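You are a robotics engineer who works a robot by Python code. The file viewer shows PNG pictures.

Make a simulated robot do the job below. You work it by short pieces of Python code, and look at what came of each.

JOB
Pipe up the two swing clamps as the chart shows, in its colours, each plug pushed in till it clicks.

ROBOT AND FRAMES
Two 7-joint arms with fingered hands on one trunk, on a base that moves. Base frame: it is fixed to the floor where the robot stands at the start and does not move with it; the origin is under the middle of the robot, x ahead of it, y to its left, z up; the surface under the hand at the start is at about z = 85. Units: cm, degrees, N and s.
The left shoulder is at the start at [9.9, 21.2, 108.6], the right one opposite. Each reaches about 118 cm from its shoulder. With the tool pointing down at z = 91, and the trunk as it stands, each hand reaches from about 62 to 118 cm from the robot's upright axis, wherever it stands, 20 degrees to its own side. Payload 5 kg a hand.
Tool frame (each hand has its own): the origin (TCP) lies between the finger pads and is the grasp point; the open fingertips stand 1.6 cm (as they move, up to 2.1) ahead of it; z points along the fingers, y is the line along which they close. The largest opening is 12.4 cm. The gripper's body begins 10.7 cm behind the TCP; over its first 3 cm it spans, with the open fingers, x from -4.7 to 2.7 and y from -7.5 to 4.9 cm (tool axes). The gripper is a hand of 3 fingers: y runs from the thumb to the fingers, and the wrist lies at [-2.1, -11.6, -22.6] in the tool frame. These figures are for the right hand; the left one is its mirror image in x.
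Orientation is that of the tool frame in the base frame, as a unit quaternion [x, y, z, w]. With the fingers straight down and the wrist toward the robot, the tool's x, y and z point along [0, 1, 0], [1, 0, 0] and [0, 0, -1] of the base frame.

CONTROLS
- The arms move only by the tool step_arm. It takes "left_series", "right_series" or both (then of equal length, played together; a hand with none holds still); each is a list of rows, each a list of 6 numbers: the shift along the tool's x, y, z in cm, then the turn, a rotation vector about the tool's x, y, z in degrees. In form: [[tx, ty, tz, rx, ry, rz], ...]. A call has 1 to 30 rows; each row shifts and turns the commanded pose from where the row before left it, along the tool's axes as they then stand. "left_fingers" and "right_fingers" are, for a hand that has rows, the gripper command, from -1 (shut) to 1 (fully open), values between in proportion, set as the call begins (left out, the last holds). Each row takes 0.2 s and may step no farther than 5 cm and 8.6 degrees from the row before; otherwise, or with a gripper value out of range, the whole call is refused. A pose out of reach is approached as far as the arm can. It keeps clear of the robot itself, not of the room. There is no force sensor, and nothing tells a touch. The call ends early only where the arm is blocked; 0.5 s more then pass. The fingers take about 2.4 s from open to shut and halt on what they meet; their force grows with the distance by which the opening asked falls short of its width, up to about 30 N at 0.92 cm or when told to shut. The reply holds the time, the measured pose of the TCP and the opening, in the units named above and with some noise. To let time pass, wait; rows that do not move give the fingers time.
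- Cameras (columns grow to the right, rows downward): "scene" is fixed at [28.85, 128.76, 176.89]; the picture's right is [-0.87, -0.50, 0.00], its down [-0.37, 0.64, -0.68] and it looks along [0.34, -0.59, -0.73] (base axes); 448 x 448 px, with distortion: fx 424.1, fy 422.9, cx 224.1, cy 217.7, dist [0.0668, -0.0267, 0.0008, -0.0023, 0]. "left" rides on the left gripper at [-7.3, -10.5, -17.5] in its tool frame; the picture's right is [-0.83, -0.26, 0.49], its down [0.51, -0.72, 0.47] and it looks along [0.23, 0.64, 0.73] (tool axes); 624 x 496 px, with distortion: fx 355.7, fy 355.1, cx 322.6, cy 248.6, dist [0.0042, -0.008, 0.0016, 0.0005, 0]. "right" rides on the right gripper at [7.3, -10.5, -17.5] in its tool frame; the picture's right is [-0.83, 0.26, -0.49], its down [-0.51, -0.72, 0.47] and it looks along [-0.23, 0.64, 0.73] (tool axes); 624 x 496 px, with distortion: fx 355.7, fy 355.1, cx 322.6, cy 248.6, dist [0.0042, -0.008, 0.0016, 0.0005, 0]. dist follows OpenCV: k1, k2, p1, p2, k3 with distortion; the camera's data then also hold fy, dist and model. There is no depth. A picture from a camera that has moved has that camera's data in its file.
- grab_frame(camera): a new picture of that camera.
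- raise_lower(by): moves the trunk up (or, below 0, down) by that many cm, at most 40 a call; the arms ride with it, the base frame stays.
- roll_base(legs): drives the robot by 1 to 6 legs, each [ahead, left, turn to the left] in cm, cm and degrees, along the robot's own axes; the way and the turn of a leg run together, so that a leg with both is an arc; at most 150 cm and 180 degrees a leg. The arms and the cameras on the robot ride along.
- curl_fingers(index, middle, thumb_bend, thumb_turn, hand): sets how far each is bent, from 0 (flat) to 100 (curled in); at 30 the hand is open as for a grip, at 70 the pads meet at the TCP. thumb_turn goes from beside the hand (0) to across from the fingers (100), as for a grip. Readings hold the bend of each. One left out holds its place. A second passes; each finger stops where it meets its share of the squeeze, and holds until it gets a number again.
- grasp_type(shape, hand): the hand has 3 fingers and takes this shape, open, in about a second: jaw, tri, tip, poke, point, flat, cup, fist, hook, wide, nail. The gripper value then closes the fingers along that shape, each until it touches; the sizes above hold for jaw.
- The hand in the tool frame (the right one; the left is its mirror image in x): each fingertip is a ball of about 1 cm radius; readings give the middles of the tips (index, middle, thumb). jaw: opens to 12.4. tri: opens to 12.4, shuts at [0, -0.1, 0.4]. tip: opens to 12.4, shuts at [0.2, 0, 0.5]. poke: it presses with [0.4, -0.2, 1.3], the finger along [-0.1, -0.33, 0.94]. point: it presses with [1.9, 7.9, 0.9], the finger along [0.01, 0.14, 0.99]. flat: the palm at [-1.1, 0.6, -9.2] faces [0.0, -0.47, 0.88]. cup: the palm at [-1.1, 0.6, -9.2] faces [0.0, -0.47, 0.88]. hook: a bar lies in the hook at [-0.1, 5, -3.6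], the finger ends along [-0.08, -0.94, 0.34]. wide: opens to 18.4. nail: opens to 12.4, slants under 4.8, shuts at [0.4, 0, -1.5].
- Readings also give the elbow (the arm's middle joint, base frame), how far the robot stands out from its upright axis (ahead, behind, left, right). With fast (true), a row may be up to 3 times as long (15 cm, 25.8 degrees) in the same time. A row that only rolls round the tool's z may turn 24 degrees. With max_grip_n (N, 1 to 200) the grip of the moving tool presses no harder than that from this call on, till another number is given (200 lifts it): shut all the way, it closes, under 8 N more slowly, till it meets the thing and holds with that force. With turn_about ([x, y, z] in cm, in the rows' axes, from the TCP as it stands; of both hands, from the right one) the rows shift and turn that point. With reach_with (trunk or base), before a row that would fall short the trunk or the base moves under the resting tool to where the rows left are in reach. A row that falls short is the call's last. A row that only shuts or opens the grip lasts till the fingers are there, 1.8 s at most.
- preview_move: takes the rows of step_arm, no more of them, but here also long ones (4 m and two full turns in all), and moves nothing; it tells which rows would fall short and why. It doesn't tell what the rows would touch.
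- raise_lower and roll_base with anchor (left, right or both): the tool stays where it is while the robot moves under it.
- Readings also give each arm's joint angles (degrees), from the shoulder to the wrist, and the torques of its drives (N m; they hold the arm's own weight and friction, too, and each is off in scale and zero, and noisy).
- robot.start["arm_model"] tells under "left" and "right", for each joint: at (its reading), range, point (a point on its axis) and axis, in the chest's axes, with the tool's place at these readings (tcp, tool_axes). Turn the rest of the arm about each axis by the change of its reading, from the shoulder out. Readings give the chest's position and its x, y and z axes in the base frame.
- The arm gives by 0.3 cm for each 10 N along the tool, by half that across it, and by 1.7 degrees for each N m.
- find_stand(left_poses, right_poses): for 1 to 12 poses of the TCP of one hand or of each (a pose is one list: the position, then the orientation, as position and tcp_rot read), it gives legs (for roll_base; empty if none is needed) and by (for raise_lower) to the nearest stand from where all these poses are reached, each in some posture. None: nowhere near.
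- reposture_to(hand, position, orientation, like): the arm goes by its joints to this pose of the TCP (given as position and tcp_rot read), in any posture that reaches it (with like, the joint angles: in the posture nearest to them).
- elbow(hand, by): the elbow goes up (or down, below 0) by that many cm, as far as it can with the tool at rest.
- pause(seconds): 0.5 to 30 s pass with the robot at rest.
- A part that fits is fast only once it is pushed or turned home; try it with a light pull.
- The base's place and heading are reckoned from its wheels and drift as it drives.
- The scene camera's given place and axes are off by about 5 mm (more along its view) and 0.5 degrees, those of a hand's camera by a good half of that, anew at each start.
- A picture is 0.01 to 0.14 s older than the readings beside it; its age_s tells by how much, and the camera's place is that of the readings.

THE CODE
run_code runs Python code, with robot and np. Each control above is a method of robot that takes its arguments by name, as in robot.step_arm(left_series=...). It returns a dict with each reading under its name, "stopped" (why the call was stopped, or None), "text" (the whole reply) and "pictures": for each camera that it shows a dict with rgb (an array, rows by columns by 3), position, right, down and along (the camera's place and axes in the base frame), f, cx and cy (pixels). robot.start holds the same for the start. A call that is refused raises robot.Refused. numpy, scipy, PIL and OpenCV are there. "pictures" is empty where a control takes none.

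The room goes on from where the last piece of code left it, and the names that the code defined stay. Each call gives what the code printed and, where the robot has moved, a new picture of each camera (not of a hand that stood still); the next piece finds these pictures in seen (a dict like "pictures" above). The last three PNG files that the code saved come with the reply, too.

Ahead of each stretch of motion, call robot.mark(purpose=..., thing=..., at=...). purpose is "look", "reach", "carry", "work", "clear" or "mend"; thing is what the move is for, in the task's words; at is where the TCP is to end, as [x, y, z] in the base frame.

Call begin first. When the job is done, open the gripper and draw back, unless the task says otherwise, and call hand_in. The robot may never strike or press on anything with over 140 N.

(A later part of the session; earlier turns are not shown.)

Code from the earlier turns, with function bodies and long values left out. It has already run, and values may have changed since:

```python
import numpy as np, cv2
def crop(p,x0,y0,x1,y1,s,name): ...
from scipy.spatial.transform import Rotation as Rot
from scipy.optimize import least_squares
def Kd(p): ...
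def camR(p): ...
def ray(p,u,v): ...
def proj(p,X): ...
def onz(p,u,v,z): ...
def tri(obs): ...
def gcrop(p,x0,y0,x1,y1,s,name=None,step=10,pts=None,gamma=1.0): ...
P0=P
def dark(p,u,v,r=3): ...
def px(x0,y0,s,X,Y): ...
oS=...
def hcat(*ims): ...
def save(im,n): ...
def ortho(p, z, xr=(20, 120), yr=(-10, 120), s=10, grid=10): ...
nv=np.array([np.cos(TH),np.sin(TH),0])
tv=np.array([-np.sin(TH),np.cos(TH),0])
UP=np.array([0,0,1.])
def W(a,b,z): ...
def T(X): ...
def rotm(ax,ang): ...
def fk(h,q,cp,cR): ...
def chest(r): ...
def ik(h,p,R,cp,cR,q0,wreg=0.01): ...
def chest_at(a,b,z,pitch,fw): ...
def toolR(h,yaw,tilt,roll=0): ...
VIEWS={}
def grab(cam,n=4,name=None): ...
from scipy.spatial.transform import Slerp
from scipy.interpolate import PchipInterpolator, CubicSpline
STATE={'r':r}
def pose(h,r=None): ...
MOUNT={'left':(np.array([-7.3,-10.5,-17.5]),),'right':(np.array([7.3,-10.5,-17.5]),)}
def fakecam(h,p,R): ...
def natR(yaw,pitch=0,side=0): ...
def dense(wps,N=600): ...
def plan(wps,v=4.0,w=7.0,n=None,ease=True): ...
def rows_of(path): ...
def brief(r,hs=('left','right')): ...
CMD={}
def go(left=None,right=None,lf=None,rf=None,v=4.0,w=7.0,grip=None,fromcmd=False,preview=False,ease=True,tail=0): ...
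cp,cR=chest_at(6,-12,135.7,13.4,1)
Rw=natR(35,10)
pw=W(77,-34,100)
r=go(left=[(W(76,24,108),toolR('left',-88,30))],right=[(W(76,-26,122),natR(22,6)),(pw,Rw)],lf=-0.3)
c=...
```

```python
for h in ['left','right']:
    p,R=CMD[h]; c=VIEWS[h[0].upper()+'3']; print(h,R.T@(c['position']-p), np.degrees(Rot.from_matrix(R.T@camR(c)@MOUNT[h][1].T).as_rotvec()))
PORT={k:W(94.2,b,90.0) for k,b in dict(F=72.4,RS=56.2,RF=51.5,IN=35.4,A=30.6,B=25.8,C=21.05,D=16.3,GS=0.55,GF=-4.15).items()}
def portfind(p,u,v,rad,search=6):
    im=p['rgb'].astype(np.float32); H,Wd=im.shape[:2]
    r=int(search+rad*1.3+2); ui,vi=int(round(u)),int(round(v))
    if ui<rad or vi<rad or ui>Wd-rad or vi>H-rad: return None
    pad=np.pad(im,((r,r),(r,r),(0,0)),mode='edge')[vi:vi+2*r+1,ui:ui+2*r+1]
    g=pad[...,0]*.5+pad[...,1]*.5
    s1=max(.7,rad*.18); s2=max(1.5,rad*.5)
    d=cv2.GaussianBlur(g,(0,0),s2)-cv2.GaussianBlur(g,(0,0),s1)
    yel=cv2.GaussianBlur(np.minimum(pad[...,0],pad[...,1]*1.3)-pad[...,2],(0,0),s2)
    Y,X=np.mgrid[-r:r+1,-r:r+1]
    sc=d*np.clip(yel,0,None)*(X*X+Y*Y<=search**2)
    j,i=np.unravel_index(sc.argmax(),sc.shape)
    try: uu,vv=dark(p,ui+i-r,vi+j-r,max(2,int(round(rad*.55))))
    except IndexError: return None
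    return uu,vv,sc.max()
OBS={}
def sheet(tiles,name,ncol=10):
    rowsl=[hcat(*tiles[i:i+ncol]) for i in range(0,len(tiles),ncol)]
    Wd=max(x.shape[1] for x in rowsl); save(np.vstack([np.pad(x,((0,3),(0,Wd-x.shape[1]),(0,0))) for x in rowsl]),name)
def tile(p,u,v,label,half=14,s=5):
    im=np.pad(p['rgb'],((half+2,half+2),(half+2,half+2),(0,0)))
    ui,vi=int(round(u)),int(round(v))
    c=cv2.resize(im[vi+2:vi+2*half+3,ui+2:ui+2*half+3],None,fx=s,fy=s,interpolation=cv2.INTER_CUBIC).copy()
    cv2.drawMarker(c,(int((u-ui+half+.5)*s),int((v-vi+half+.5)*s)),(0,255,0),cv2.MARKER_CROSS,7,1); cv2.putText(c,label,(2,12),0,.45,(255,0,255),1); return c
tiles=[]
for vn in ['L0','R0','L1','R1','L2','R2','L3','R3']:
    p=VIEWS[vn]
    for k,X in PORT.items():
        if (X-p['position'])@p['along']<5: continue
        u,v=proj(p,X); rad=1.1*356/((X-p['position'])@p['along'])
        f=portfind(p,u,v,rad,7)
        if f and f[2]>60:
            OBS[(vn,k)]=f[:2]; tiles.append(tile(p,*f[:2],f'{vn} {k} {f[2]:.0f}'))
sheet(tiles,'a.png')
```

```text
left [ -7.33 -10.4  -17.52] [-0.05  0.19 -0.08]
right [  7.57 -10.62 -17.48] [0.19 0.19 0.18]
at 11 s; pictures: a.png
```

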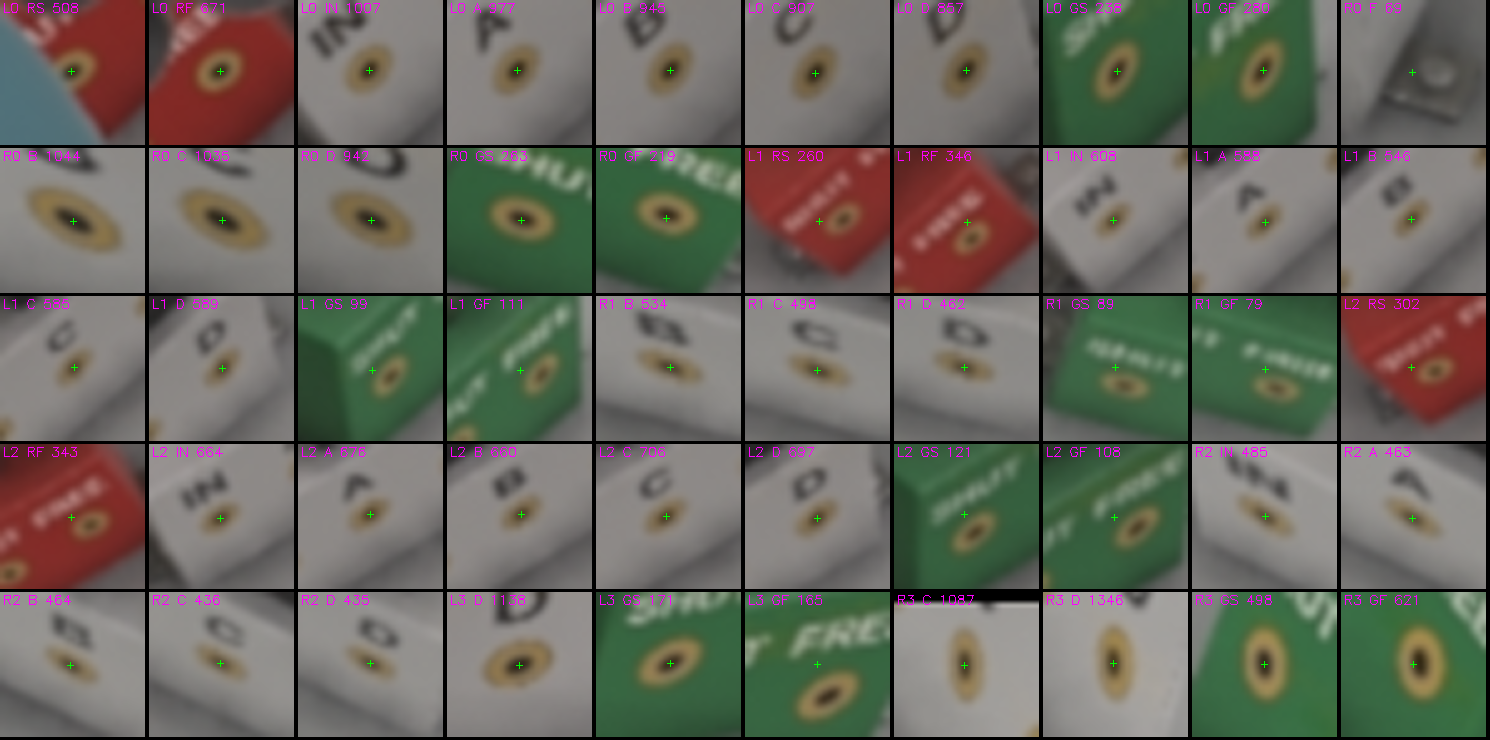

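```python
from scipy.special import erf
RO,RI=1.0,0.37
def ringfit(p,X,search=7,ro=None,ri=None,free=False,mask=None):
    ro=ro or RO; ri=ri or RI
    c0=proj(p,X); A=np.array([(proj(p,X+.5*tv)-proj(p,X-.5*tv)),(proj(p,X+.5*UP)-proj(p,X-.5*UP))]).T
    Ai=np.linalg.inv(A); im=p['rgb'].astype(float); H,Wd=im.shape[:2]
    if not(3<c0[0]<Wd-3 and 3<c0[1]<H-3) or (X-p['position'])@p['along']<5: return None
    rr=int(np.abs(A).sum(1).max()*1.3+2)
    def region(c):
        U,V=np.meshgrid(np.arange(int(c[0])-rr,int(c[0])+rr+2),np.arange(int(c[1])-rr,int(c[1])+rr+2))
        U=U.ravel();V=V.ravel(); q=np.c_[U-c[0],V-c[1]]@Ai.T; rho=np.linalg.norm(q,axis=1)+1e-9
        g=np.linalg.norm((q/rho[:,None])@Ai,axis=1)+1e-9
        m=((rho-ro)/g<2.2)&(U>=0)&(V>=0)&(U<Wd)&(V<H)
        U,V=U[m],V[m]
        if mask is not None: k=mask[V,U]; U,V=U[k],V[k]
        return U,V
    def res(c,U,V,sg=.9,ro=ro,ri=ri,full=False):
        q=np.c_[U-c[0],V-c[1]]@Ai.T; rho=np.linalg.norm(q,axis=1)+1e-9; g=np.linalg.norm((q/rho[:,None])@Ai,axis=1)+1e-9
        fo=.5*(1-erf((rho-ro)/g/sg/1.414)); fi=.5*(1-erf((rho-ri)/g/sg/1.414))
        B=np.c_[1-fo,fo-fi,fi]; y=im[V,U]; co=np.linalg.lstsq(B,y,rcond=None)[0]; e=B@co-y
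        if full: return 1-(e**2).sum()/((y-y.mean(0))**2).sum(),co
        return e.ravel()
    best=(-1,None)
    for du in range(-search,search+1):
        for dv in range(-search,search+1):
            c=c0+[du,dv]; U,V=region(c)
            if len(U)<15: continue
            s,co=res(c,U,V,full=True)
            if co[1,0]-co[2,0]>25 and co[1,0]-co[1,2]>20 and s>best[0]: best=(s,c)
    if best[1] is None: return None
    c=best[1]
    for it in range(2):
        U,V=region(c)
        if free: s=least_squares(lambda x:res(x[:2],U,V,*x[2:]),[*c,.9,ro,ri])
        else: s=least_squares(lambda x:res(x[:2],U,V,x[2]),[*c,.9],loss='soft_l1',f_scale=8)
        c=s.x[:2]
    return c,res(c,U,V,*s.x[2:],full=True)[0],s.x[2:]
for vn,k in [('R0','B'),('R0','D'),('L3','D'),('L3','GS'),('R3','GS'),('R3','GF'),('L0','RF')]: print(vn,k,ringfit(VIEWS[vn],PORT[k],free=True))
```

```text
R0 B (array([ 15.41, 138.05]), np.float64(0.9786730538425418), array([0.78, 0.99, 0.34]))
R0 D (array([100.31, 168.93]), np.float64(0.9845398752768748), array([0.83, 0.99, 0.33]))
L3 D (array([349.84, 263.08]), np.float64(0.9771066663999327), array([0.73, 0.98, 0.33]))
L3 GS (array([458.38, 240.64]), np.float64(0.9724720408176626), array([0.84, 0.9 , 0.32]))
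R3 GS (array([217.12, 103.83]), np.float64(0.9664730507548878), array([0.89, 0.9 , 0.33]))
R3 GF (array([235.48, 127.72]), np.float64(0.961445941170868), array([0.92, 0.9 , 0.33]))
L0 RF (array([304.63, 257.68]), np.float64(0.9721946819873161), array([0.8 , 0.89, 0.33]))
at 11 s; pictures: none, as the robot has not moved
```

```python
RO,RI=0.95,0.33
OBS={}
EPOCH={'L0':0,'R0':0,'L1':0,'R1':0,'S0':0,'L2':1,'R2':1,'L3':1,'R3':1}
tiles=[]
for vn in ['L0','R0','L1','R1','L2','R2','L3','R3']:
    p=VIEWS[vn]
    for k,X in PORT.items():
        f=ringfit(p,X,6)
        if f and f[1]>.85:
            OBS[(vn,k)]=f[0]; tiles.append(tile(p,*f[0],f'{vn} {k} {f[1]:.2f}'))
for k in oS: OBS[('S0',k)]=np.array(oS[k])
sheet(tiles,'a.png')
gcrop(VIEWS['L3'],400,160,624,300,6,'b.png'); gcrop(VIEWS['R3'],150,40,350,270,6,'c.png')
```

```text
at 11 s; pictures: a.png, b.png, c.png
```

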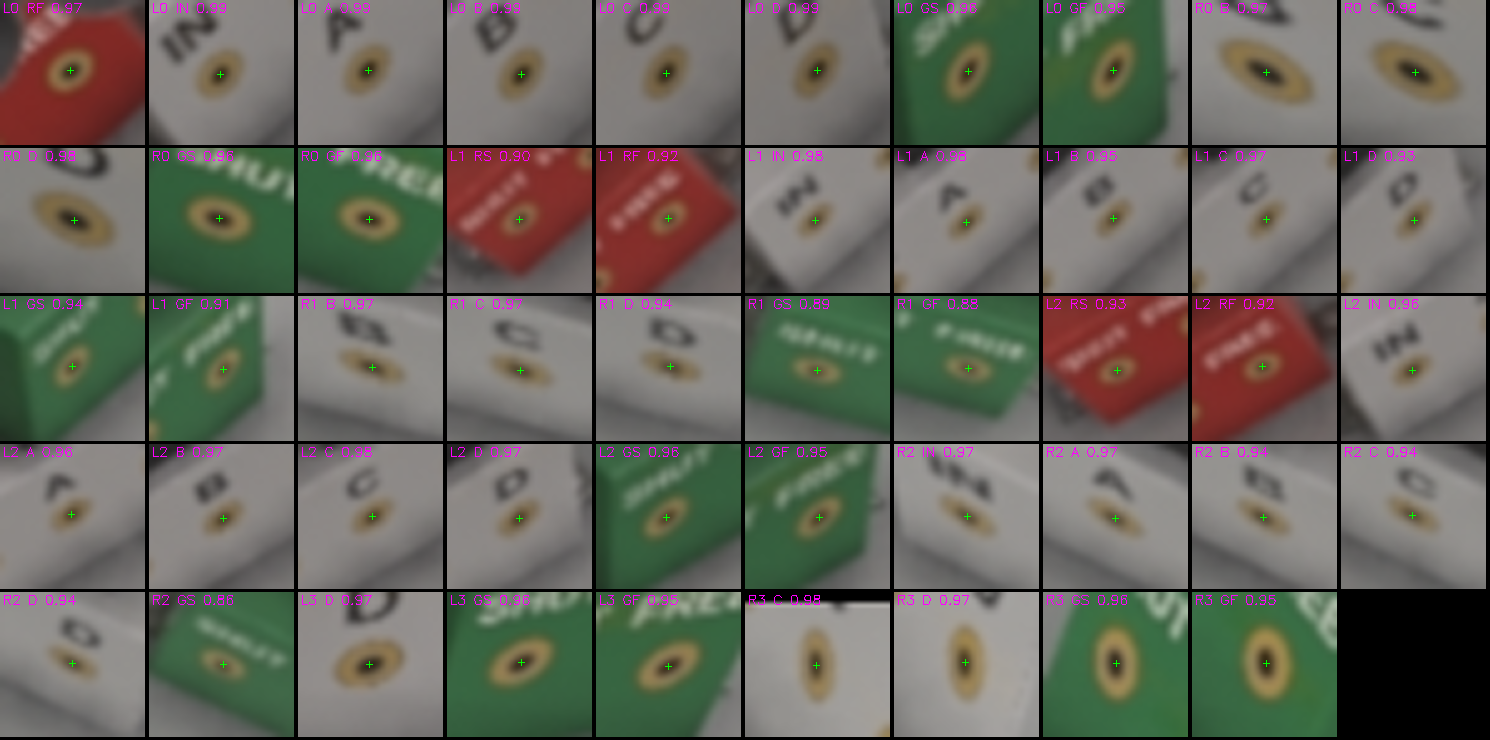

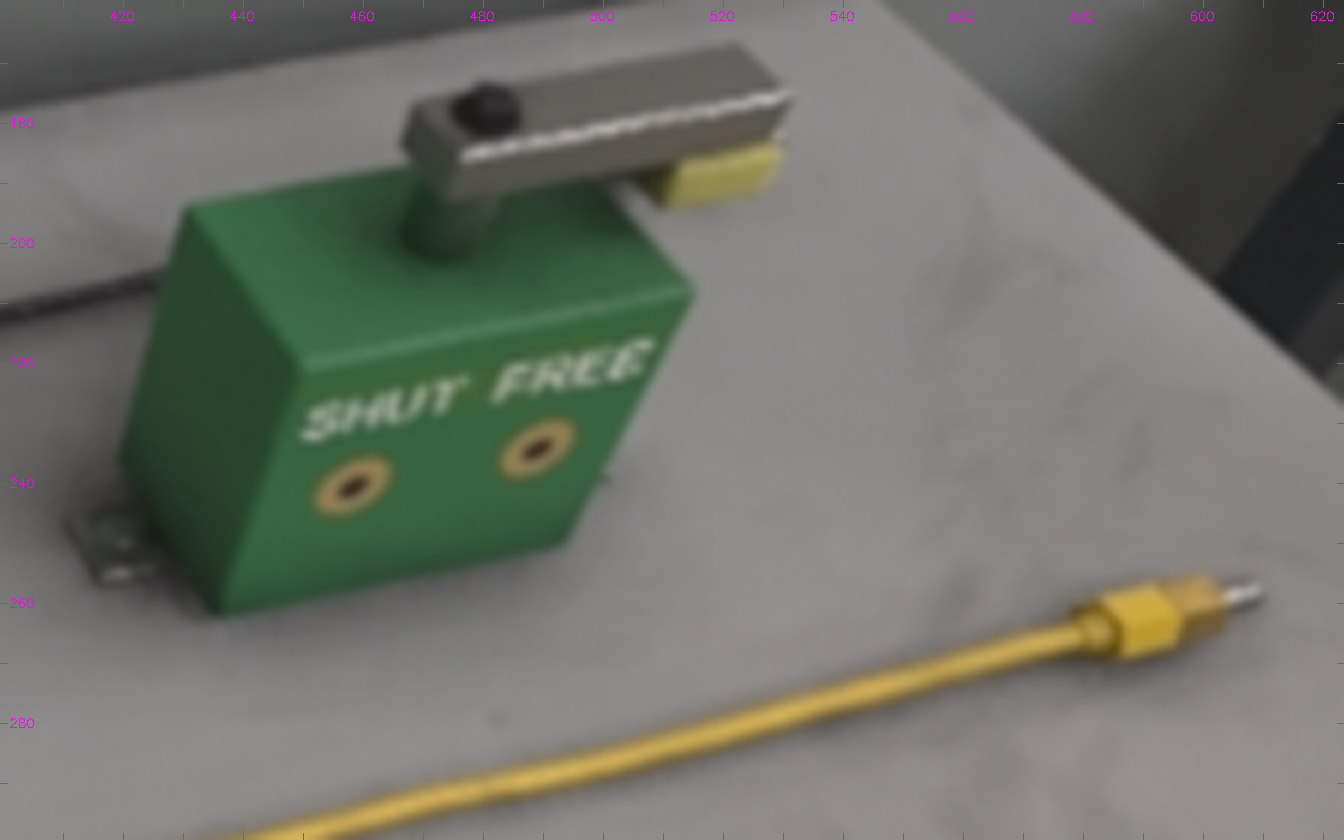

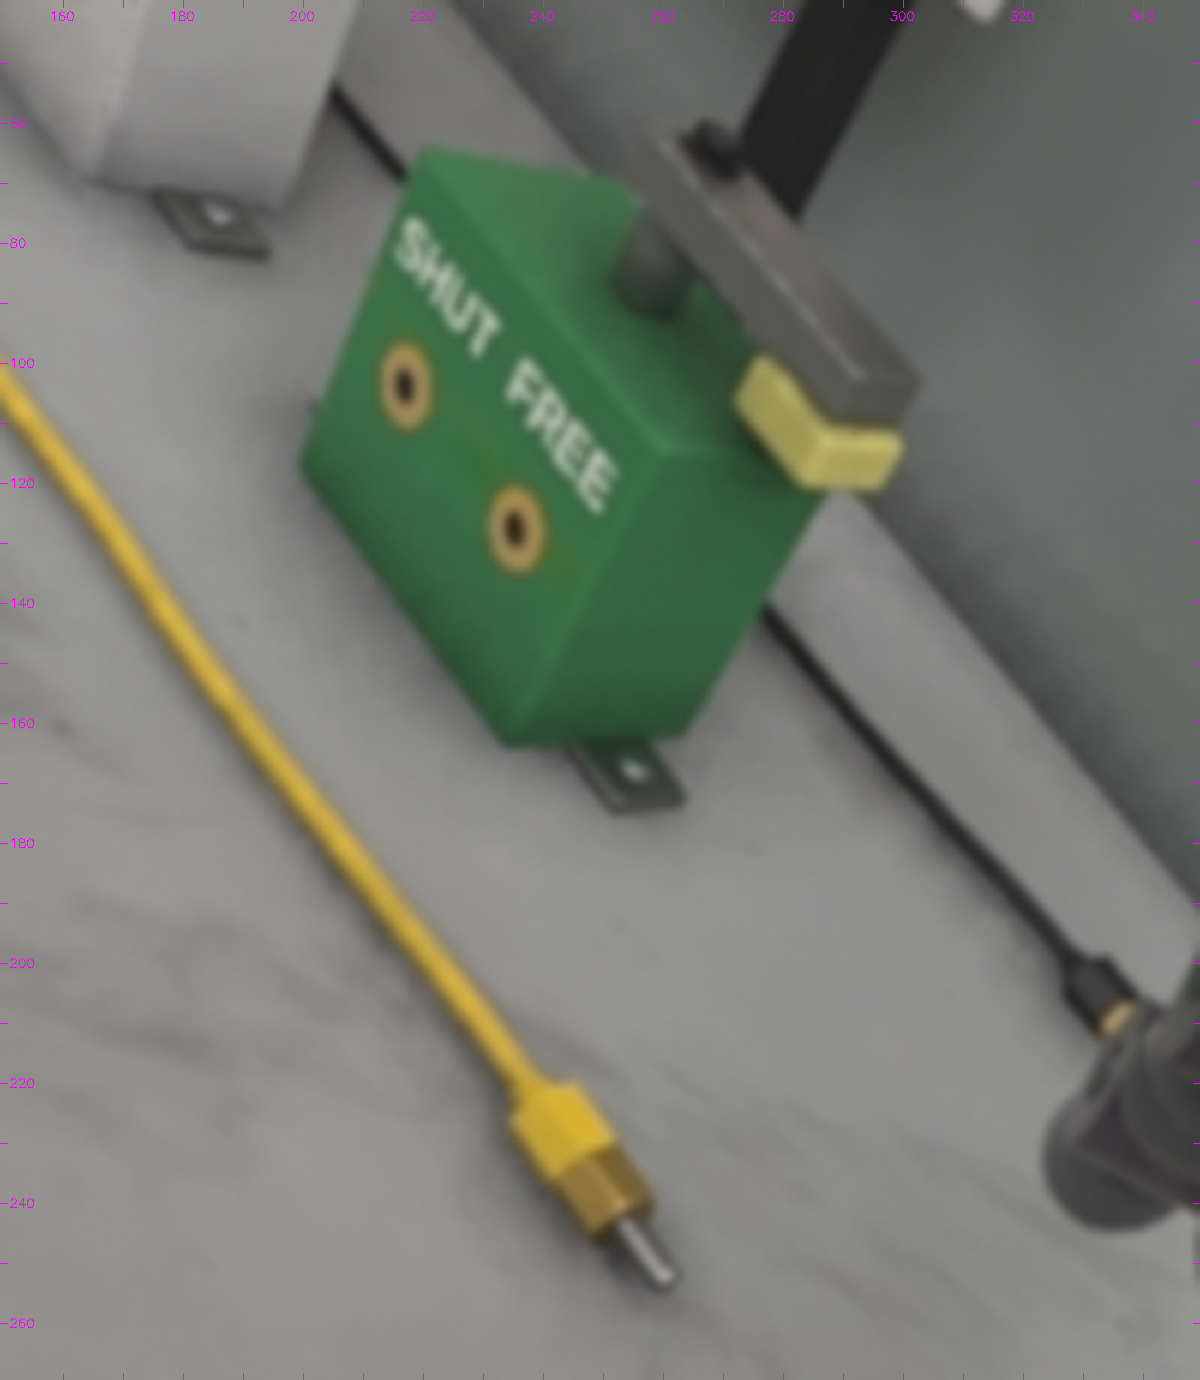

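```python
FEAT={}
def addobs(name,lst):
    for vn,uv in lst: OBS[(vn,name)]=np.array(uv,float)
    FEAT[name]=tri([(VIEWS[vn],*uv) for vn,uv in lst])[0]
l3=lambda X,Y:px(400,160,6,X,Y); r3=lambda X,Y:px(150,40,6,X,Y); l0=lambda X,Y:px(320,0,5,X,Y); r0=lambda X,Y:px(0,40,4,X,Y); s0=lambda X,Y:px(100,85,6,X,Y)
addobs('g_bl',[('L3',l3(220,616)),('R3',r3(298,467)),('L0',l0(948,464)),('R0',r0(781,722)),('S0',s0(739,329))])
addobs('g_br',[('L3',l3(565,543)),('R3',r3(506,747)),('L0',l0(1156,282)),('R0',r0(1017,803))])
addobs('g_tl',[('L3',l3(301,362)),('R3',r3(424,146)),('L0',l0(921,262)),('R0',r0(838,592))])
addobs('g_tr',[('L3',l3(695,287)),('R3',r3(662,450)),('L0',l0(1145,58)),('R0',r0(1099,685))])
addobs('y1tip',[('L3',l3(1260,591)),('R3',r3(668,1282)),('R0',r0(1324,1025)),('S0',s0(940,115))])
def dot(vn,X,r=None):
    p=VIEWS[vn]; u,v=proj(p,X); return u,v
CAL={'left':np.zeros(6),'right':np.zeros(6),'scene':np.zeros(6)}
EP={0:np.zeros(3),1:np.zeros(3)}; VN={}
PIV=W(80,30,0)
def ept(e): 
    R=rotm(UP,np.radians(e[2])); return R, PIV-R@PIV+[e[0],e[1],0]
def corr(p,cal=None,e=None,vn=None):
    cal=CAL[p['cam']] if cal is None else cal
    R=camR(p); o=np.array(p['position'],float)
    o=o+R@cal[:3]; R=R@Rot.from_rotvec(np.radians(cal[3:])).as_matrix()
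    if vn is not None: o=o+vn[:3]; R=Rot.from_rotvec(np.radians(vn[3:])).as_matrix()@R
    if p['cam']!='scene':
        Re,te=ept(EP[p['ep']] if e is None else e); o=Re@o+te; R=Re@R
    q=dict(p); q['position']=o; q['right'],q['down'],q['along']=R.T; return q
for vn in VIEWS: VIEWS[vn]['ep']=EPOCH[vn]
def BA(vs_pos=0.06,vs_rot=0.08,verbose=True):
    vns=sorted({v for v,k in OBS}); hv=[v for v in vns if VIEWS[v]['cam']!='scene']
    ks=sorted({k for v,k in OBS}); eps=[e for e in EP if e!=1]
    ALL={**PORT,**FEAT}
    x0=np.r_[CAL['left'],CAL['right'],CAL['scene'],np.ravel([EP[e] for e in eps]),np.ravel([VN.get(v,np.zeros(6)) for v in hv]),np.ravel([ALL[k] for k in ks])]
    byv={v:[k for vv,k in OBS if vv==v] for v in vns}
    def un(x):
        cal=dict(zip(['left','right','scene'],x[:18].reshape(3,6))); i=18
        ep=dict(zip(eps,x[i:i+3*len(eps)].reshape(-1,3))); ep[1]=np.zeros(3); i+=3*len(eps)
        vn=dict(zip(hv,x[i:i+6*len(hv)].reshape(-1,6))); i+=6*len(hv)
        return cal,ep,vn,dict(zip(ks,x[i:].reshape(-1,3)))
    def f(x,rep=False):
        cal,ep,vn,X=un(x); out=[]
        for v in vns:
            p=VIEWS[v]; q=corr(p,cal[p['cam']],ep[p['ep']],vn.get(v))
            e=proj(q,[X[k] for k in byv[v]]).reshape(-1,2)-np.array([OBS[(v,k)] for k in byv[v]])
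            sg=np.array([(.12 if k in PORT and v!='S0' else .45) for k in byv[v]])
            if rep: print(v,'rms %.2f'%np.sqrt((e**2).mean()),'max %.2f'%np.abs(e).max(),byv[v][np.abs(e).max(1).argmax()],vn.get(v))
            out.append((e/sg[:,None]).ravel())
        for c,(sp,sr) in dict(left=(.2,.25),right=(.2,.25),scene=(.6,.5)).items(): out.append(cal[c]/np.r_[[sp]*3,[sr]*3])
        for e in eps: out.append(ep[e]/[1.5,1.5,1.])
        for v in hv: out.append(vn[v]/np.r_[[vs_pos]*3,[vs_rot]*3])
        pk=[k for k in PORT if k in X]; zs=np.array([X[k][2] for k in pk]); out.append((zs-zs.mean())/.03)
        vb=[k for k in ['IN','A','B','C','D'] if k in X]
        for i in range(len(vb)-2): out.append((X[vb[i]]-2*X[vb[i+1]]+X[vb[i+2]])/.01)
        return np.concatenate(out)
    s=least_squares(f,x0,loss='soft_l1',f_scale=2,max_nfev=25)
    cal,ep,vn,X=un(s.x); CAL.update(cal); EP.update(ep); VN.update(vn)
    for k in ks: (PORT if k in PORT else FEAT)[k]=X[k]
    C=np.linalg.pinv(s.jac.T@s.jac); sd=np.sqrt(np.diag(C))
    if verbose:
        f(s.x,True); print('cost',s.cost,len(s.fun)-len(s.x))
        for i,c in enumerate(['left','right','scene']): print(c,CAL[c],sd[6*i:6*i+6])
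        print(EP)
        for i,k in enumerate(ks): print(k,T(X[k]),sd[len(sd)-3*len(ks)+3*i:][:3])
BA()
```

```text
L0 rms 0.16 max 0.57 g_bl [ 0.05 -0.04 -0.01 -0.03 -0.04 -0.01]
L1 rms 0.02 max 0.05 GF [-0.04  0.03  0.    0.1   0.09  0.  ]
L2 rms 0.02 max 0.05 A [-0.   -0.    0.02 -0.   -0.01 -0.06]
L3 rms 0.28 max 0.79 g_bl [-0.    0.01 -0.01 -0.02 -0.    0.05]
R0 rms 0.35 max 1.18 g_tr [-0.01 -0.02 -0.03 -0.05  0.03  0.02]
R1 rms 0.03 max 0.05 B [-0.    0.02 -0.    0.07  0.01 -0.01]
R2 rms 0.03 max 0.06 D [-0.01 -0.01 -0.   -0.02  0.03 -0.01]
R3 rms 0.20 max 0.66 g_tr [ 0.02  0.    0.04  0.06 -0.05 -0.01]
S0 rms 0.11 max 0.22 IN None
cost 23.053761754355136 134
left [-0.07  0.01  0.04 -0.08 -0.07  0.64] [0.15 0.15 0.14 0.13 0.11 0.12]
right [ 0.2   0.11 -0.02 -0.15  0.02  0.08] [0.16 0.16 0.14 0.11 0.12 0.11]
scene [-0.3   0.37 -0.08 -0.13 -0.38 -0.27] [0.51 0.45 0.48 0.19 0.23 0.29]
{0: array([-0.21,  0.04,  0.1 ]), 1: array([0., 0., 0.])}
A [94.2  30.63 89.37] [0.18 0.15 0.17]
B [94.23 25.83 89.37] [0.17 0.15 0.17]
C [94.27 21.04 89.38] [0.16 0.15 0.17]
D [94.3  16.24 89.38] [0.16 0.14 0.17]
F [93.84 71.86 89.37] [0.29 0.25 0.17]
GF [94.48 -4.55 89.37] [0.14 0.14 0.17]
GS [94.45  0.25 89.37] [0.15 0.14 0.17]
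IN [94.16 35.43 89.37] [0.18 0.16 0.17]
RF [94.05 51.41 89.38] [0.21 0.18 0.17]
RS [94.01 56.22 89.37] [0.22 0.19 0.17]
g_bl [94.59  2.68 85.07] [0.16 0.15 0.18]
g_br [94.66 -7.02 85.05] [0.16 0.15 0.18]
g_tl [94.58  2.7  93.78] [0.15 0.14 0.17]
g_tr [94.76 -7.05 93.71] [0.15 0.15 0.17]
y1tip [ 88.59 -21.92  85.76] [0.16 0.15 0.18]
at 11 s; pictures: none, as the robot has not moved
```

```python
d=PORT['RS']-PORT['GF']; TH=np.arctan2(-d[0],d[1]); print(np.degrees(TH))
nv=np.array([np.cos(TH),np.sin(TH),0]); tv=np.array([-np.sin(TH),np.cos(TH),0])
for k in PORT: print(k,T(PORT[k]))
CUR={'ep':1}
def pose(h,r=None):
    r=r or STATE['r']; Re,te=ept(EP[CUR['ep']])
    return Re@np.array(r[h+'_position'],float)+te, Re@Rot.from_quat(r[h+'_tcp_rot']).as_matrix()
def tobase(X):
    Re,te=ept(EP[CUR['ep']]); return [float(x) for x in Re.T@(np.array(X)-te)]
_grab=grab
def grab(cam,n=5,name=None):
    p=_grab(cam,n,name); p['ep']=CUR['ep']; p['r']=STATE['r']; p['cmd']=CMD.get(cam); return p
def C(vn): return corr(VIEWS[vn],vn=VN.get(vn))
print(T(FEAT['y1tip']),T(onz(C('R3'),*r3(548,1110),85.85)),T(onz(C('L3'),*l3(1110,628),85.85)))
robot.mark(purpose='reach',thing='right plug of the rear yellow hose',at=tobase(W(88.5,-18.8,86.2)))
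r=go(left=[(W(81,-3,100),toolR('left',-89,34)),(W(86.5,-14.5,92.5),toolR('left',-89,35))],lf=-0.36)
brief(r,['left']); grab('left',6,'L4'); grab('right',6,'R4')
gcrop(VIEWS['L4'],290,230,490,400,6,'a.png')
```

```text
13.74452672080069
F [94.4  71.13 89.37]
RS [94.44 55.49 89.37]
RF [94.44 50.68 89.38]
IN [94.43 34.7  89.37]
A [94.43 29.9  89.37]
B [94.43 25.1  89.37]
C [94.43 20.31 89.38]
D [94.43 15.51 89.38]
GS [94.45 -0.49 89.37]
GF [94.44 -5.29 89.37]
[ 88.42 -22.6   85.76] [ 88.34 -18.21  85.85] [ 88.29 -18.18  85.85]
left 13 rows; off [-0.2   0.24 -0.04] [-0.01  0.02 -0.1 ]
t 13.7 stopped None base [7.98, -10.22, 13.0]
  left T [ 86.3  -14.26  92.46] w 4.07 tips [[-0.1, 2.94, 0.55], [1.34, -0.44, -5.56], [-0.02, -3.17, 0.35]] q [49.5, 20.4, -36.7, 88.0, 37.7, -57.0, 48.5] elb [ 38.  24. 100.]
at 14 s; pictures: scene, left, a.png
```

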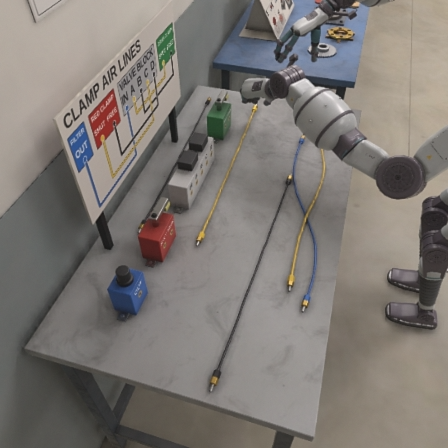

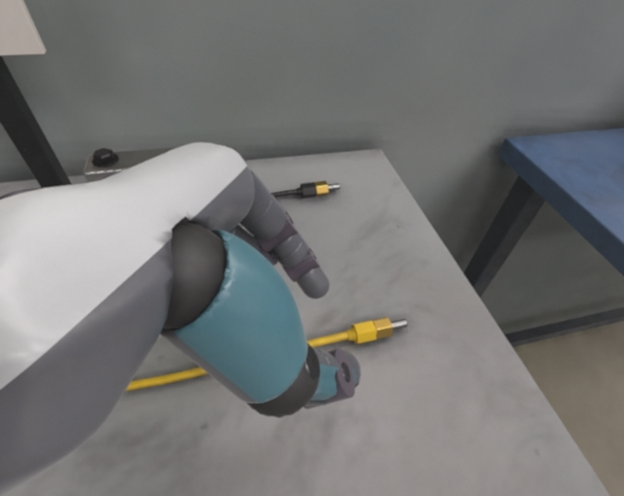

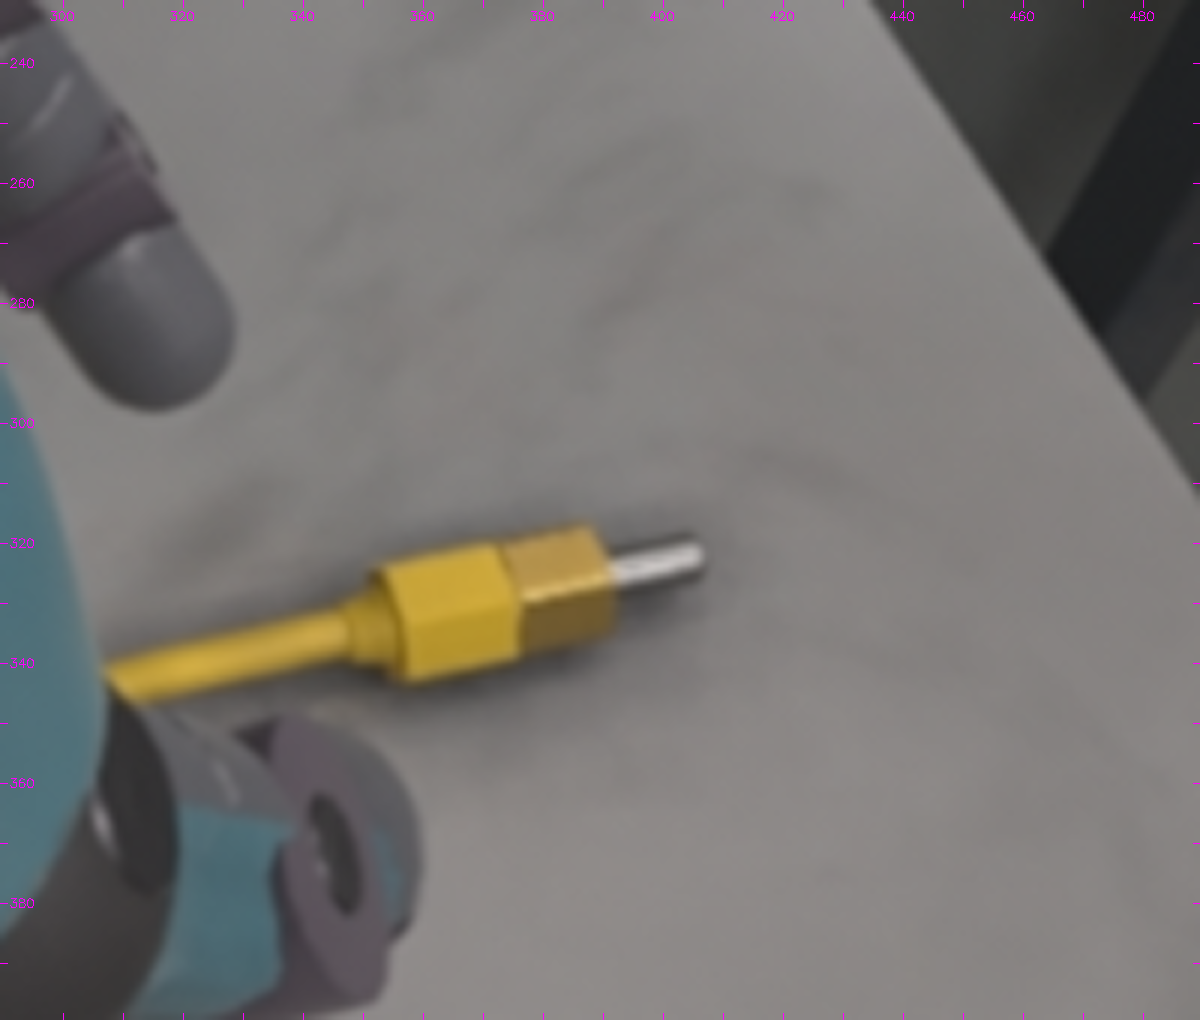

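```python
DIM=dict(Ln=1.2,rn=.29,Lb=1.3,Rb=.8,Ls=1.55,Rs=.85,Lc=.7,rc0=.52,rc1=.4,rh=.3)
def axisR(yaw,pitch,roll,base=None):
    # columns: axis (to the tip), left, up ; yaw about up, pitch > 0 lifts the tip
    B=np.array([nv,tv,UP]).T if base is None else base
    return B@rotm([0,0,1],np.radians(yaw))@rotm([0,1,0],np.radians(-pitch))@rotm([1,0,0],np.radians(roll))
def fastproj(p,X):
    Xc=(X-p['position'])@np.array([p['right'],p['down'],p['along']]).T
    x=Xc[...,0]/Xc[...,2]; y=Xc[...,1]/Xc[...,2]; r2=x*x+y*y
    k1,k2,p1,p2,k3=p['dist']; f=1+k1*r2+k2*r2*r2
    return np.stack([p['f']*(x*f+2*p1*x*y+p2*(r2+2*x*x))+p['cx'],p['fy']*(y*f+p1*(r2+2*y*y)+2*p2*x*y)+p['cy']],-1)
def plugfaces(p,F,R,D,cut=None):
    ax=R[:,0]; o=p['position']
    v=o-F; v=v-(v@ax)*ax; v/=np.linalg.norm(v); Rv=np.array([ax,v,np.cross(ax,v)]).T
    Ln=D['Ln'] if cut is None else max(min(D['Ln'],cut),1e-3); s1=-D['Lb']; s2=s1-D['Ls']; s3=s2-D['Lc']
    parts=[(0,Ln,D['rn'],D['rn'],12,Rv),(s1,0,D['Rb'],D['Rb'],6,R),(s2,s1,D['Rs'],D['Rs'],6,R),(s3,s2,D['rc1'],D['rc0'],10,Rv),(s3-1.2,s3,D['rh'],D['rh'],8,Rv)]
    so=(o-F)@ax; order=sorted(range(len(parts)),key=lambda i:-max(parts[i][0]-so,so-parts[i][1]))
    out=[]
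    for i in order:
        a,b,ra,rb,n,Q=parts[i]; an=np.arange(n)*2*np.pi/n; e=np.outer(np.cos(an),Q[:,1])+np.outer(np.sin(an),Q[:,2])
        A=F+a*ax+ra*e; B=F+b*ax+rb*e; uA=fastproj(p,A); uB=fastproj(p,B)
        for j in range(n):
            k=(j+1)%n; nrm=np.cross(A[k]-A[j],B[j]-A[j])
            if nrm@(o-A[j])>0: out.append((1+i*14+j,np.array([uA[j],uA[k],uB[k],uB[j]])))
        if so<a: out.append((1+i*14+12,uA))
        if so>b: out.append((1+i*14+13,uB))
    return out
SS=8
def cover(p,F,R,D,box,sg,cut=None):
    x0,y0,w,h=box; lab=np.zeros((h*SS,w*SS),np.uint8)
    fs=plugfaces(p,F,R,D,cut)
    for l,uv in fs: cv2.fillConvexPoly(lab,np.round(((uv-[x0,y0]+.5)*SS-.5)*16).astype(np.int32),int(l),cv2.LINE_8,4)
    ls=[l for l,uv in fs]; out={}
    for l in ls:
        m=cv2.resize((lab==l).astype(np.float32),(w*2,h*2),interpolation=cv2.INTER_AREA)
        out[l]=cv2.resize(cv2.GaussianBlur(m,(0,0),sg*2),(w,h),interpolation=cv2.INTER_AREA)
    return out
class PV:
    def __init__(s,p,F,R,mask=None,cut=None,sg=.72,pad=3.2,smin=-3.9):
        s.p=p; s.cut=cut; s.sg=sg; s.mask=mask; s.pad=pad; s.smin=smin; s.setup(F,R)
    def setup(s,F,R,D=None):
        D=D or DIM; p=s.p; uv=np.vstack([u for l,u in plugfaces(p,F,R,D)]); H,Wd=p['rgb'].shape[:2]
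        x0,y0=np.maximum(np.floor(uv.min(0))-8,0).astype(int); x1,y1=np.minimum(np.ceil(uv.max(0))+8,[Wd,H]).astype(int)
        s.box=(x0,y0,x1-x0,y1-y0); c=cover(p,F,R,D,s.box,.3,s.cut); tot=sum(c.values())
        d=cv2.distanceTransform((tot<.5).astype(np.uint8),cv2.DIST_L2,3)
        V,U=np.mgrid[y0:y1,x0:x1]; f0=fastproj(p,F); e=fastproj(p,F+R[:,0])-f0; sc=np.linalg.norm(e); e/=sc
        al=((U-f0[0])*e[0]+(V-f0[1])*e[1])/sc; la=(-(U-f0[0])*e[1]+(V-f0[1])*e[0])/sc
        m=(d<=s.pad)&(al>s.smin)
        if s.mask is not None: m&=s.mask[y0:y1,x0:x1]
        s.m=m; s.y=p['rgb'][y0:y1,x0:x1][m].astype(float)
        side=1/(1+np.exp(-la[m]*8)); bs=[]
        for c0 in np.arange(-4,2.1,1.0):
            g=np.clip(1-np.abs(al[m]-c0),0,1); bs+=[g*side,g*(1-side)]
        s.bg=np.array(bs).T
    def res(s,F,R,D,img=False):
        c=cover(s.p,F,R,D,s.box,s.sg,s.cut); A=np.array([x[s.m] for x in c.values()]).T
        B=np.c_[A,s.bg*(1-A.sum(1))[:,None]]; mu=s.y.mean(0)
        co=np.linalg.solve(B.T@B+.02*np.eye(B.shape[1]),B.T@(s.y-mu)); e=B@co+mu-s.y
        if img:
            x0,y0,w,h=s.box; a=s.p['rgb'][y0:y0+h,x0:x0+w].copy(); b=a//2; b[s.m]=np.clip(e+s.y,0,255); return a,b
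        return (e@np.array([[.5,.2,.1],[.6,-.0,-.2],[.3,-.3,.1]])).ravel()
    def show(s,F,R,D=None,k=7):
        D=D or DIM; a,b=s.res(F,R,D,True); up=lambda i:cv2.resize(i,None,fx=k,fy=k,interpolation=cv2.INTER_CUBIC).copy()
        a0=up(a); a=up(a); b=up(b)
        for l,uv in plugfaces(s.p,F,R,D,s.cut):
            if 15<=l<43 or l in(13,14): cv2.polylines(a,[np.round(((uv-s.box[:2]+.5)*k-.5)*16).astype(np.int32)],True,(0,255,255),1,cv2.LINE_AA,4)
        t=(fastproj(s.p,F+D['Ln']*R[:,0])-s.box[:2]+.5)*k; cv2.drawMarker(a,(int(t[0]),int(t[1])),(255,0,0),cv2.MARKER_CROSS,9,1)
        return hcat(a0,a,b)
def gn(f,x0,steps,it=12,prior=None,sig=6.,loss=12.):
    x=np.array(x0,float); steps=np.array(steps,float); lam=1e-3
    def cost(r,x):
        c=(2*loss**2*(np.sqrt(1+(r/loss)**2)-1)).sum()/sig**2
        return c+((prior(x)**2).sum() if prior else 0)
    r=f(x); c=cost(r,x)
    for i in range(it):
        E=np.diag(steps); J=np.array([(f(x+e)-f(x-e))/2 for e in E]).T
        w=1/np.sqrt(1+(r/loss)**2)/sig**2; H=J.T@(J*w[:,None]); g=J.T@(r*w)
        if prior:
            Jp=np.array([(prior(x+e)-prior(x-e))/2 for e in E]).T; H=H+Jp.T@Jp; g=g+Jp.T@prior(x)
        ok=False
        for k in range(5):
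            dx=-np.linalg.solve(H+lam*np.diag(np.diag(H))+1e-6*np.eye(len(x)),g)
            cand=[]
            for mlt in (1,2):
                xn=x+dx*steps*mlt; rn=f(xn); cand.append((cost(rn,xn),mlt,xn,rn))
            cn,mlt,xn,rn=min(cand,key=lambda t:t[0])
            if cn<c: ok=True; break
            lam*=8
        if not ok: break
        lam=max(lam/4,1e-5); dc=c-cn; x,r,c=xn,rn,cn
        if dc<.05: break
    return x,c,np.sqrt(np.abs(np.diag(np.linalg.pinv(H))))*steps,np.sqrt((r**2).mean())
p4=C('L4'); F0=onz(p4,390.5,325,85.75); print(T(F0))
import time; t0=time.time()
best=[]
for roll in [0,15,30,45]:
    pv=PV(p4,F0,axisR(-89,0,roll))
    out=gn(lambda x:pv.res(W(x[0],x[1],85.75),axisR(x[2],0,x[3]),DIM),[*T(F0)[:2],-89,roll],[.02,.02,.7,2]); print(out); best.append(out)
print(time.time()-t0)
x=min(best,key=lambda o:o[3])[0]
keys=['Ln','rn','Lb','Rb','Ls','Rs','Lc','rc0','rc1','rh']
pv=PV(p4,W(x[0],x[1],85.75),axisR(x[2],0,x[3]))
out=gn(lambda x:pv.res(W(x[0],x[1],85.75),axisR(x[2],0,x[3]),dict(zip(keys,x[4:]))),[*x,*[DIM[k] for k in keys]],[.02,.02,.7,2]+[.02]*10); print(out)
x=out[0]; save(pv.show(W(x[0],x[1],85.75),axisR(x[2],0,x[3]),dict(zip(keys,x[4:])),6),'a.png')
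```

```text
[ 88.69 -21.28  85.75]
(array([ 88.65, -20.97, -90.2 ,   7.61]), np.float64(2727.64127179213), array([0.  , 0.  , 0.08, 0.26]), np.float64(7.065467554988009))
(array([ 88.65, -20.98, -90.38,   8.43]), np.float64(2867.276165337075), array([0.  , 0.  , 0.08, 0.26]), np.float64(6.982348270630852))
(array([ 88.65, -20.98, -90.25,   8.32]), np.float64(2905.451900951135), array([0.  , 0.  , 0.08, 0.26]), np.float64(7.001950415237094))
(array([ 88.65, -20.97, -90.2 ,  67.8 ]), np.float64(2829.104470802893), array([0.  , 0.  , 0.08, 0.26]), np.float64(7.043083598253541))
9.054853677749634
(array([ 88.65, -21.02, -89.34,   7.3 ,   1.57,   0.31,   1.34,   0.84,   1.61,   0.83,   0.61,   0.49,   0.37,   0.3 ]), np.float64(1315.695470778613), array([0.  , 0.  , 0.08, 0.27, 0.1 , 0.01, 0.01, 0.  , 0.01, 0.  , 0.01, 0.01, 0.01, 0.02]), np.float64(3.9156400531571594))
at 14 s; pictures: a.png
```

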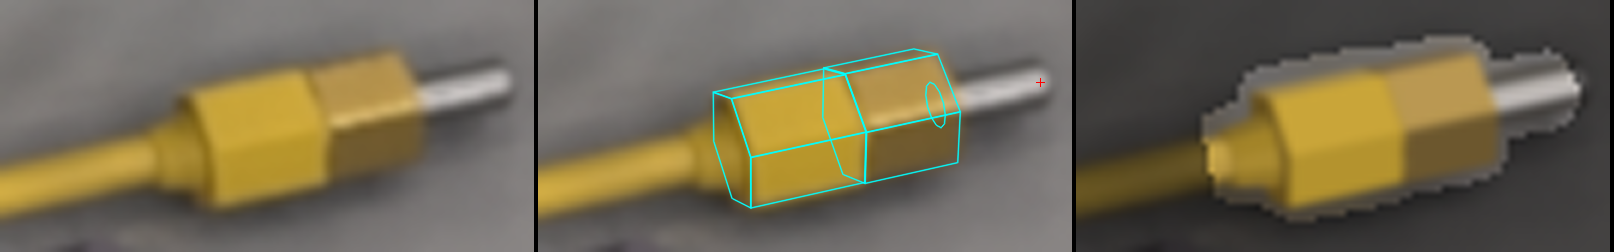

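```python
DIM.update(Ln=1.55,rn=.3,Lb=1.35,Rb=.83,Ls=1.6,Rs=.83,Lc=.6,rc0=.49,rc1=.37)
print(VIEWS['R4']['position']-VIEWS['R3']['position'],np.degrees(Rot.from_matrix(camR(VIEWS['R4'])@camR(VIEWS['R3']).T).as_rotvec()))
for k in ['C','D','GS','GF']:
    f=ringfit(C('R4'),PORT[k],2); print(k,f[0]-OBS[('R3',k)] if f else None)
def fitfree(pvs,x0,dims=(),prior=None,it=12):
    def f(x):
        D=dict(DIM); D.update(zip(dims,x[6:])); return np.concatenate([pv.res(W(*x[:3]),axisR(*x[3:6]),D) for pv in pvs])
    return gn(f,[*x0,*[DIM[k] for k in dims]],[.02,.02,.02,.7,.7,2]+[.02]*len(dims),prior=prior,it=it)
x=np.array([88.6,-21.05,85.75,-89.3,0,7])
for vn in ['R3','L3']:
    p=C(vn); x0=x.copy(); x0[:2]=[88.4,-21.1]
    pv=PV(p,W(*x0[:3]),axisR(*x0[3:]),pad=4); print(vn,fitfree([pv],x0,prior=lambda x:np.array([(x[2]-85.75)/.001,x[4]/.05])))
pvs=[PV(C(v),W(*x[:3]),axisR(*x[3:]),pad=4) for v in ['L4','R3']]
o=fitfree(pvs,x,('Ln','Lb','Ls','Rb','Rs')); print(o); x=o[0]
save(np.vstack([cv2.resize(pv.show(W(*x[:3]),axisR(*x[3:6])),(1500,360)) for pv in pvs]),'a.png')
gcrop(VIEWS['R4'],100,20,350,270,4,'b.png')
```

```text
[0.   0.01 0.  ] [-0.03  0.01 -0.02]
C None
D [-0.08 -0.5 ]
GS None
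GF None
R3 (array([ 88.36, -21.09,  85.75, -88.32,  -0.03,  -3.46]), np.float64(1266.88019274644), array([0.01, 0.  , 0.  , 0.18, 0.05, 0.7 ]), np.float64(5.092919808748212))
L3 (array([ 88.34, -20.8 ,  85.75, -90.11,   0.03,   5.36]), np.float64(674.406882097744), array([0.01, 0.01, 0.  , 0.17, 0.05, 0.57]), np.float64(3.980661627117934))
(array([ 88.66, -21.07,  85.67, -89.01,  -0.59,   6.46,   1.51,   1.4 ,   1.59,   0.74,   0.8 ]), np.float64(3751.188648561192), array([0.  , 0.  , 0.01, 0.11, 0.18, 0.23, 0.01, 0.01, 0.  , 0.01, 0.  ]), np.float64(5.056756727765224))
at 14 s; pictures: a.png, b.png
```

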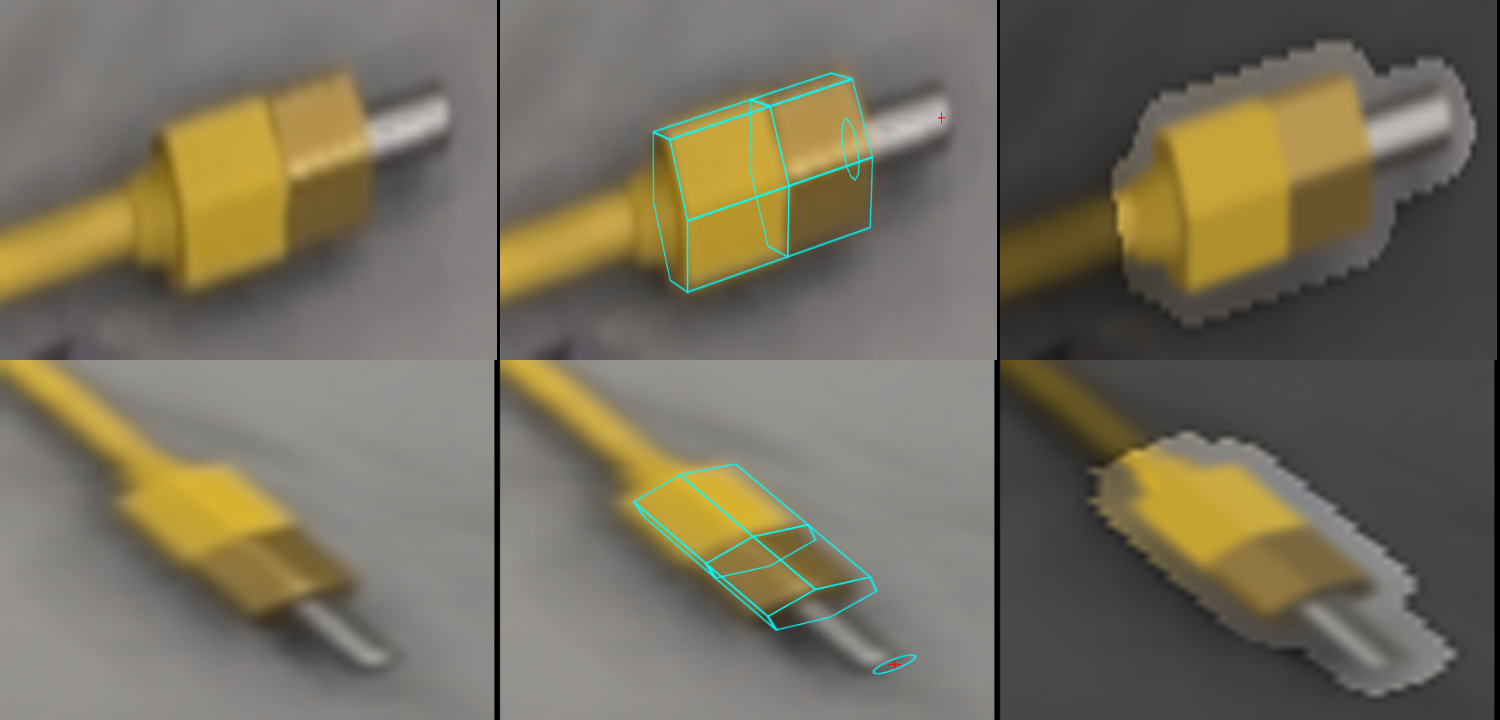

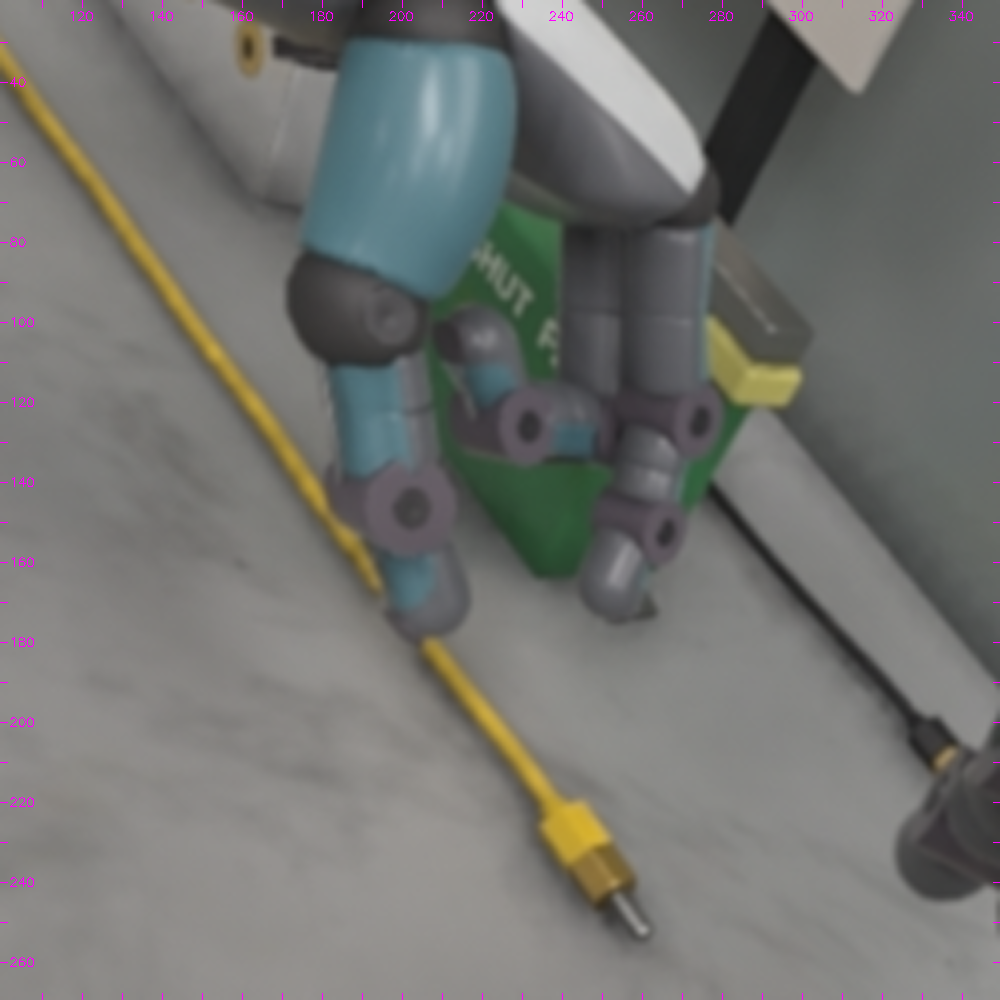

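```python
def nomR(h):
    s=1 if h=='right' else -1
    return np.array([[-.83,.26*s,-.49*s],[-.51*s,-.72,.47],[-.23*s,.64,.73]]).T
# mount axes: average of the given camera axes against the read tool axes
for h in ['left','right']:
    Rs=[];ts=[]
    for vn,rr in ([('L0',robot.start)] if h=='left' else [('R0',robot.start)]):
        p=np.array(rr[h+'_position']);R=Rot.from_quat(rr[h+'_tcp_rot']).as_matrix(); print(R.T@camR(VIEWS[vn]))
# exact mount: the camera looks at a fixed point; derive from the start axes (tool axes were [0,1,0],[1,0,0],[0,0,-1])
R00=np.array([[0,1,0],[1,0,0],[0,0,-1.]]).T
ML=R00.T@camR(VIEWS['L0']); MR=R00.T@camR(VIEWS['R0'])
np.set_printoptions(precision=4); print(ML,MR); np.set_printoptions(precision=2)
Mx=np.diag([-1,1,1.]); MRm=(MR+Mx@ML@Mx)/2; u,s,vt=np.linalg.svd(MRm); MRm=u@vt
MOUNT={'right':(np.array([7.3,-10.5,-17.5]),MRm),'left':(np.array([-7.3,-10.5,-17.5]),Mx@MRm@Mx)}
def toolcam(p):
    # the camera in its own tool frame, with the mount correction
    h=p['cam']; cal=CAL[h]; q=dict(p); q['position']=MOUNT[h][0]+MOUNT[h][1]@cal[:3]
    R=MOUNT[h][1]@Rot.from_rotvec(np.radians(cal[3:])).as_matrix(); q['right'],q['down'],q['along']=R.T; return q
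def toolpose(pc):
    # tool pose in the world that goes with a corrected camera
    q=toolcam(pc); R=camR(pc)@camR(q).T; return pc['position']-R@q['position'],R
tc=toolcam(VIEWS['L4']); tips=np.array(STATE['r']['left_fingertips']); uv=proj(tc,tips); print(uv)
im=gcrop(VIEWS['L4'],280,250,380,410,8,pts=uv)
for X,q in zip(tips[[0,2]],uv[[0,2]]): cv2.circle(im,(int((q[0]-280+.5)*8),int((q[1]-250+.5)*8)),int(8*356*.9/np.linalg.norm(X-tc['position'])),(0,255,0),1)
save(im,'a.png')
print(T(toolpose(C('L4'))[0]),T(pose('left')[0]),T(CMD['left'][0]))
```

```text
[[-0.83  0.51  0.23]
 [-0.26 -0.72  0.64]
 [ 0.49  0.47  0.73]]
[[-0.83 -0.51 -0.23]
 [ 0.26 -0.72  0.64]
 [-0.49  0.47  0.73]]
[[-0.8304  0.5072  0.2309]
 [-0.2623 -0.7213  0.6411]
 [ 0.4916  0.4718  0.7319]] [[-0.8309 -0.5059 -0.2319]
 [ 0.2613 -0.7225  0.6401]
 [-0.4913  0.4712  0.7325]]
[[314.91 285.23]
 [243.27 305.65]
 [340.45 372.55]]
[ 86.35 -14.35  92.59] [ 86.3  -14.26  92.46] [ 86.5 -14.5  92.5]
at 14 s; pictures: a.png
```

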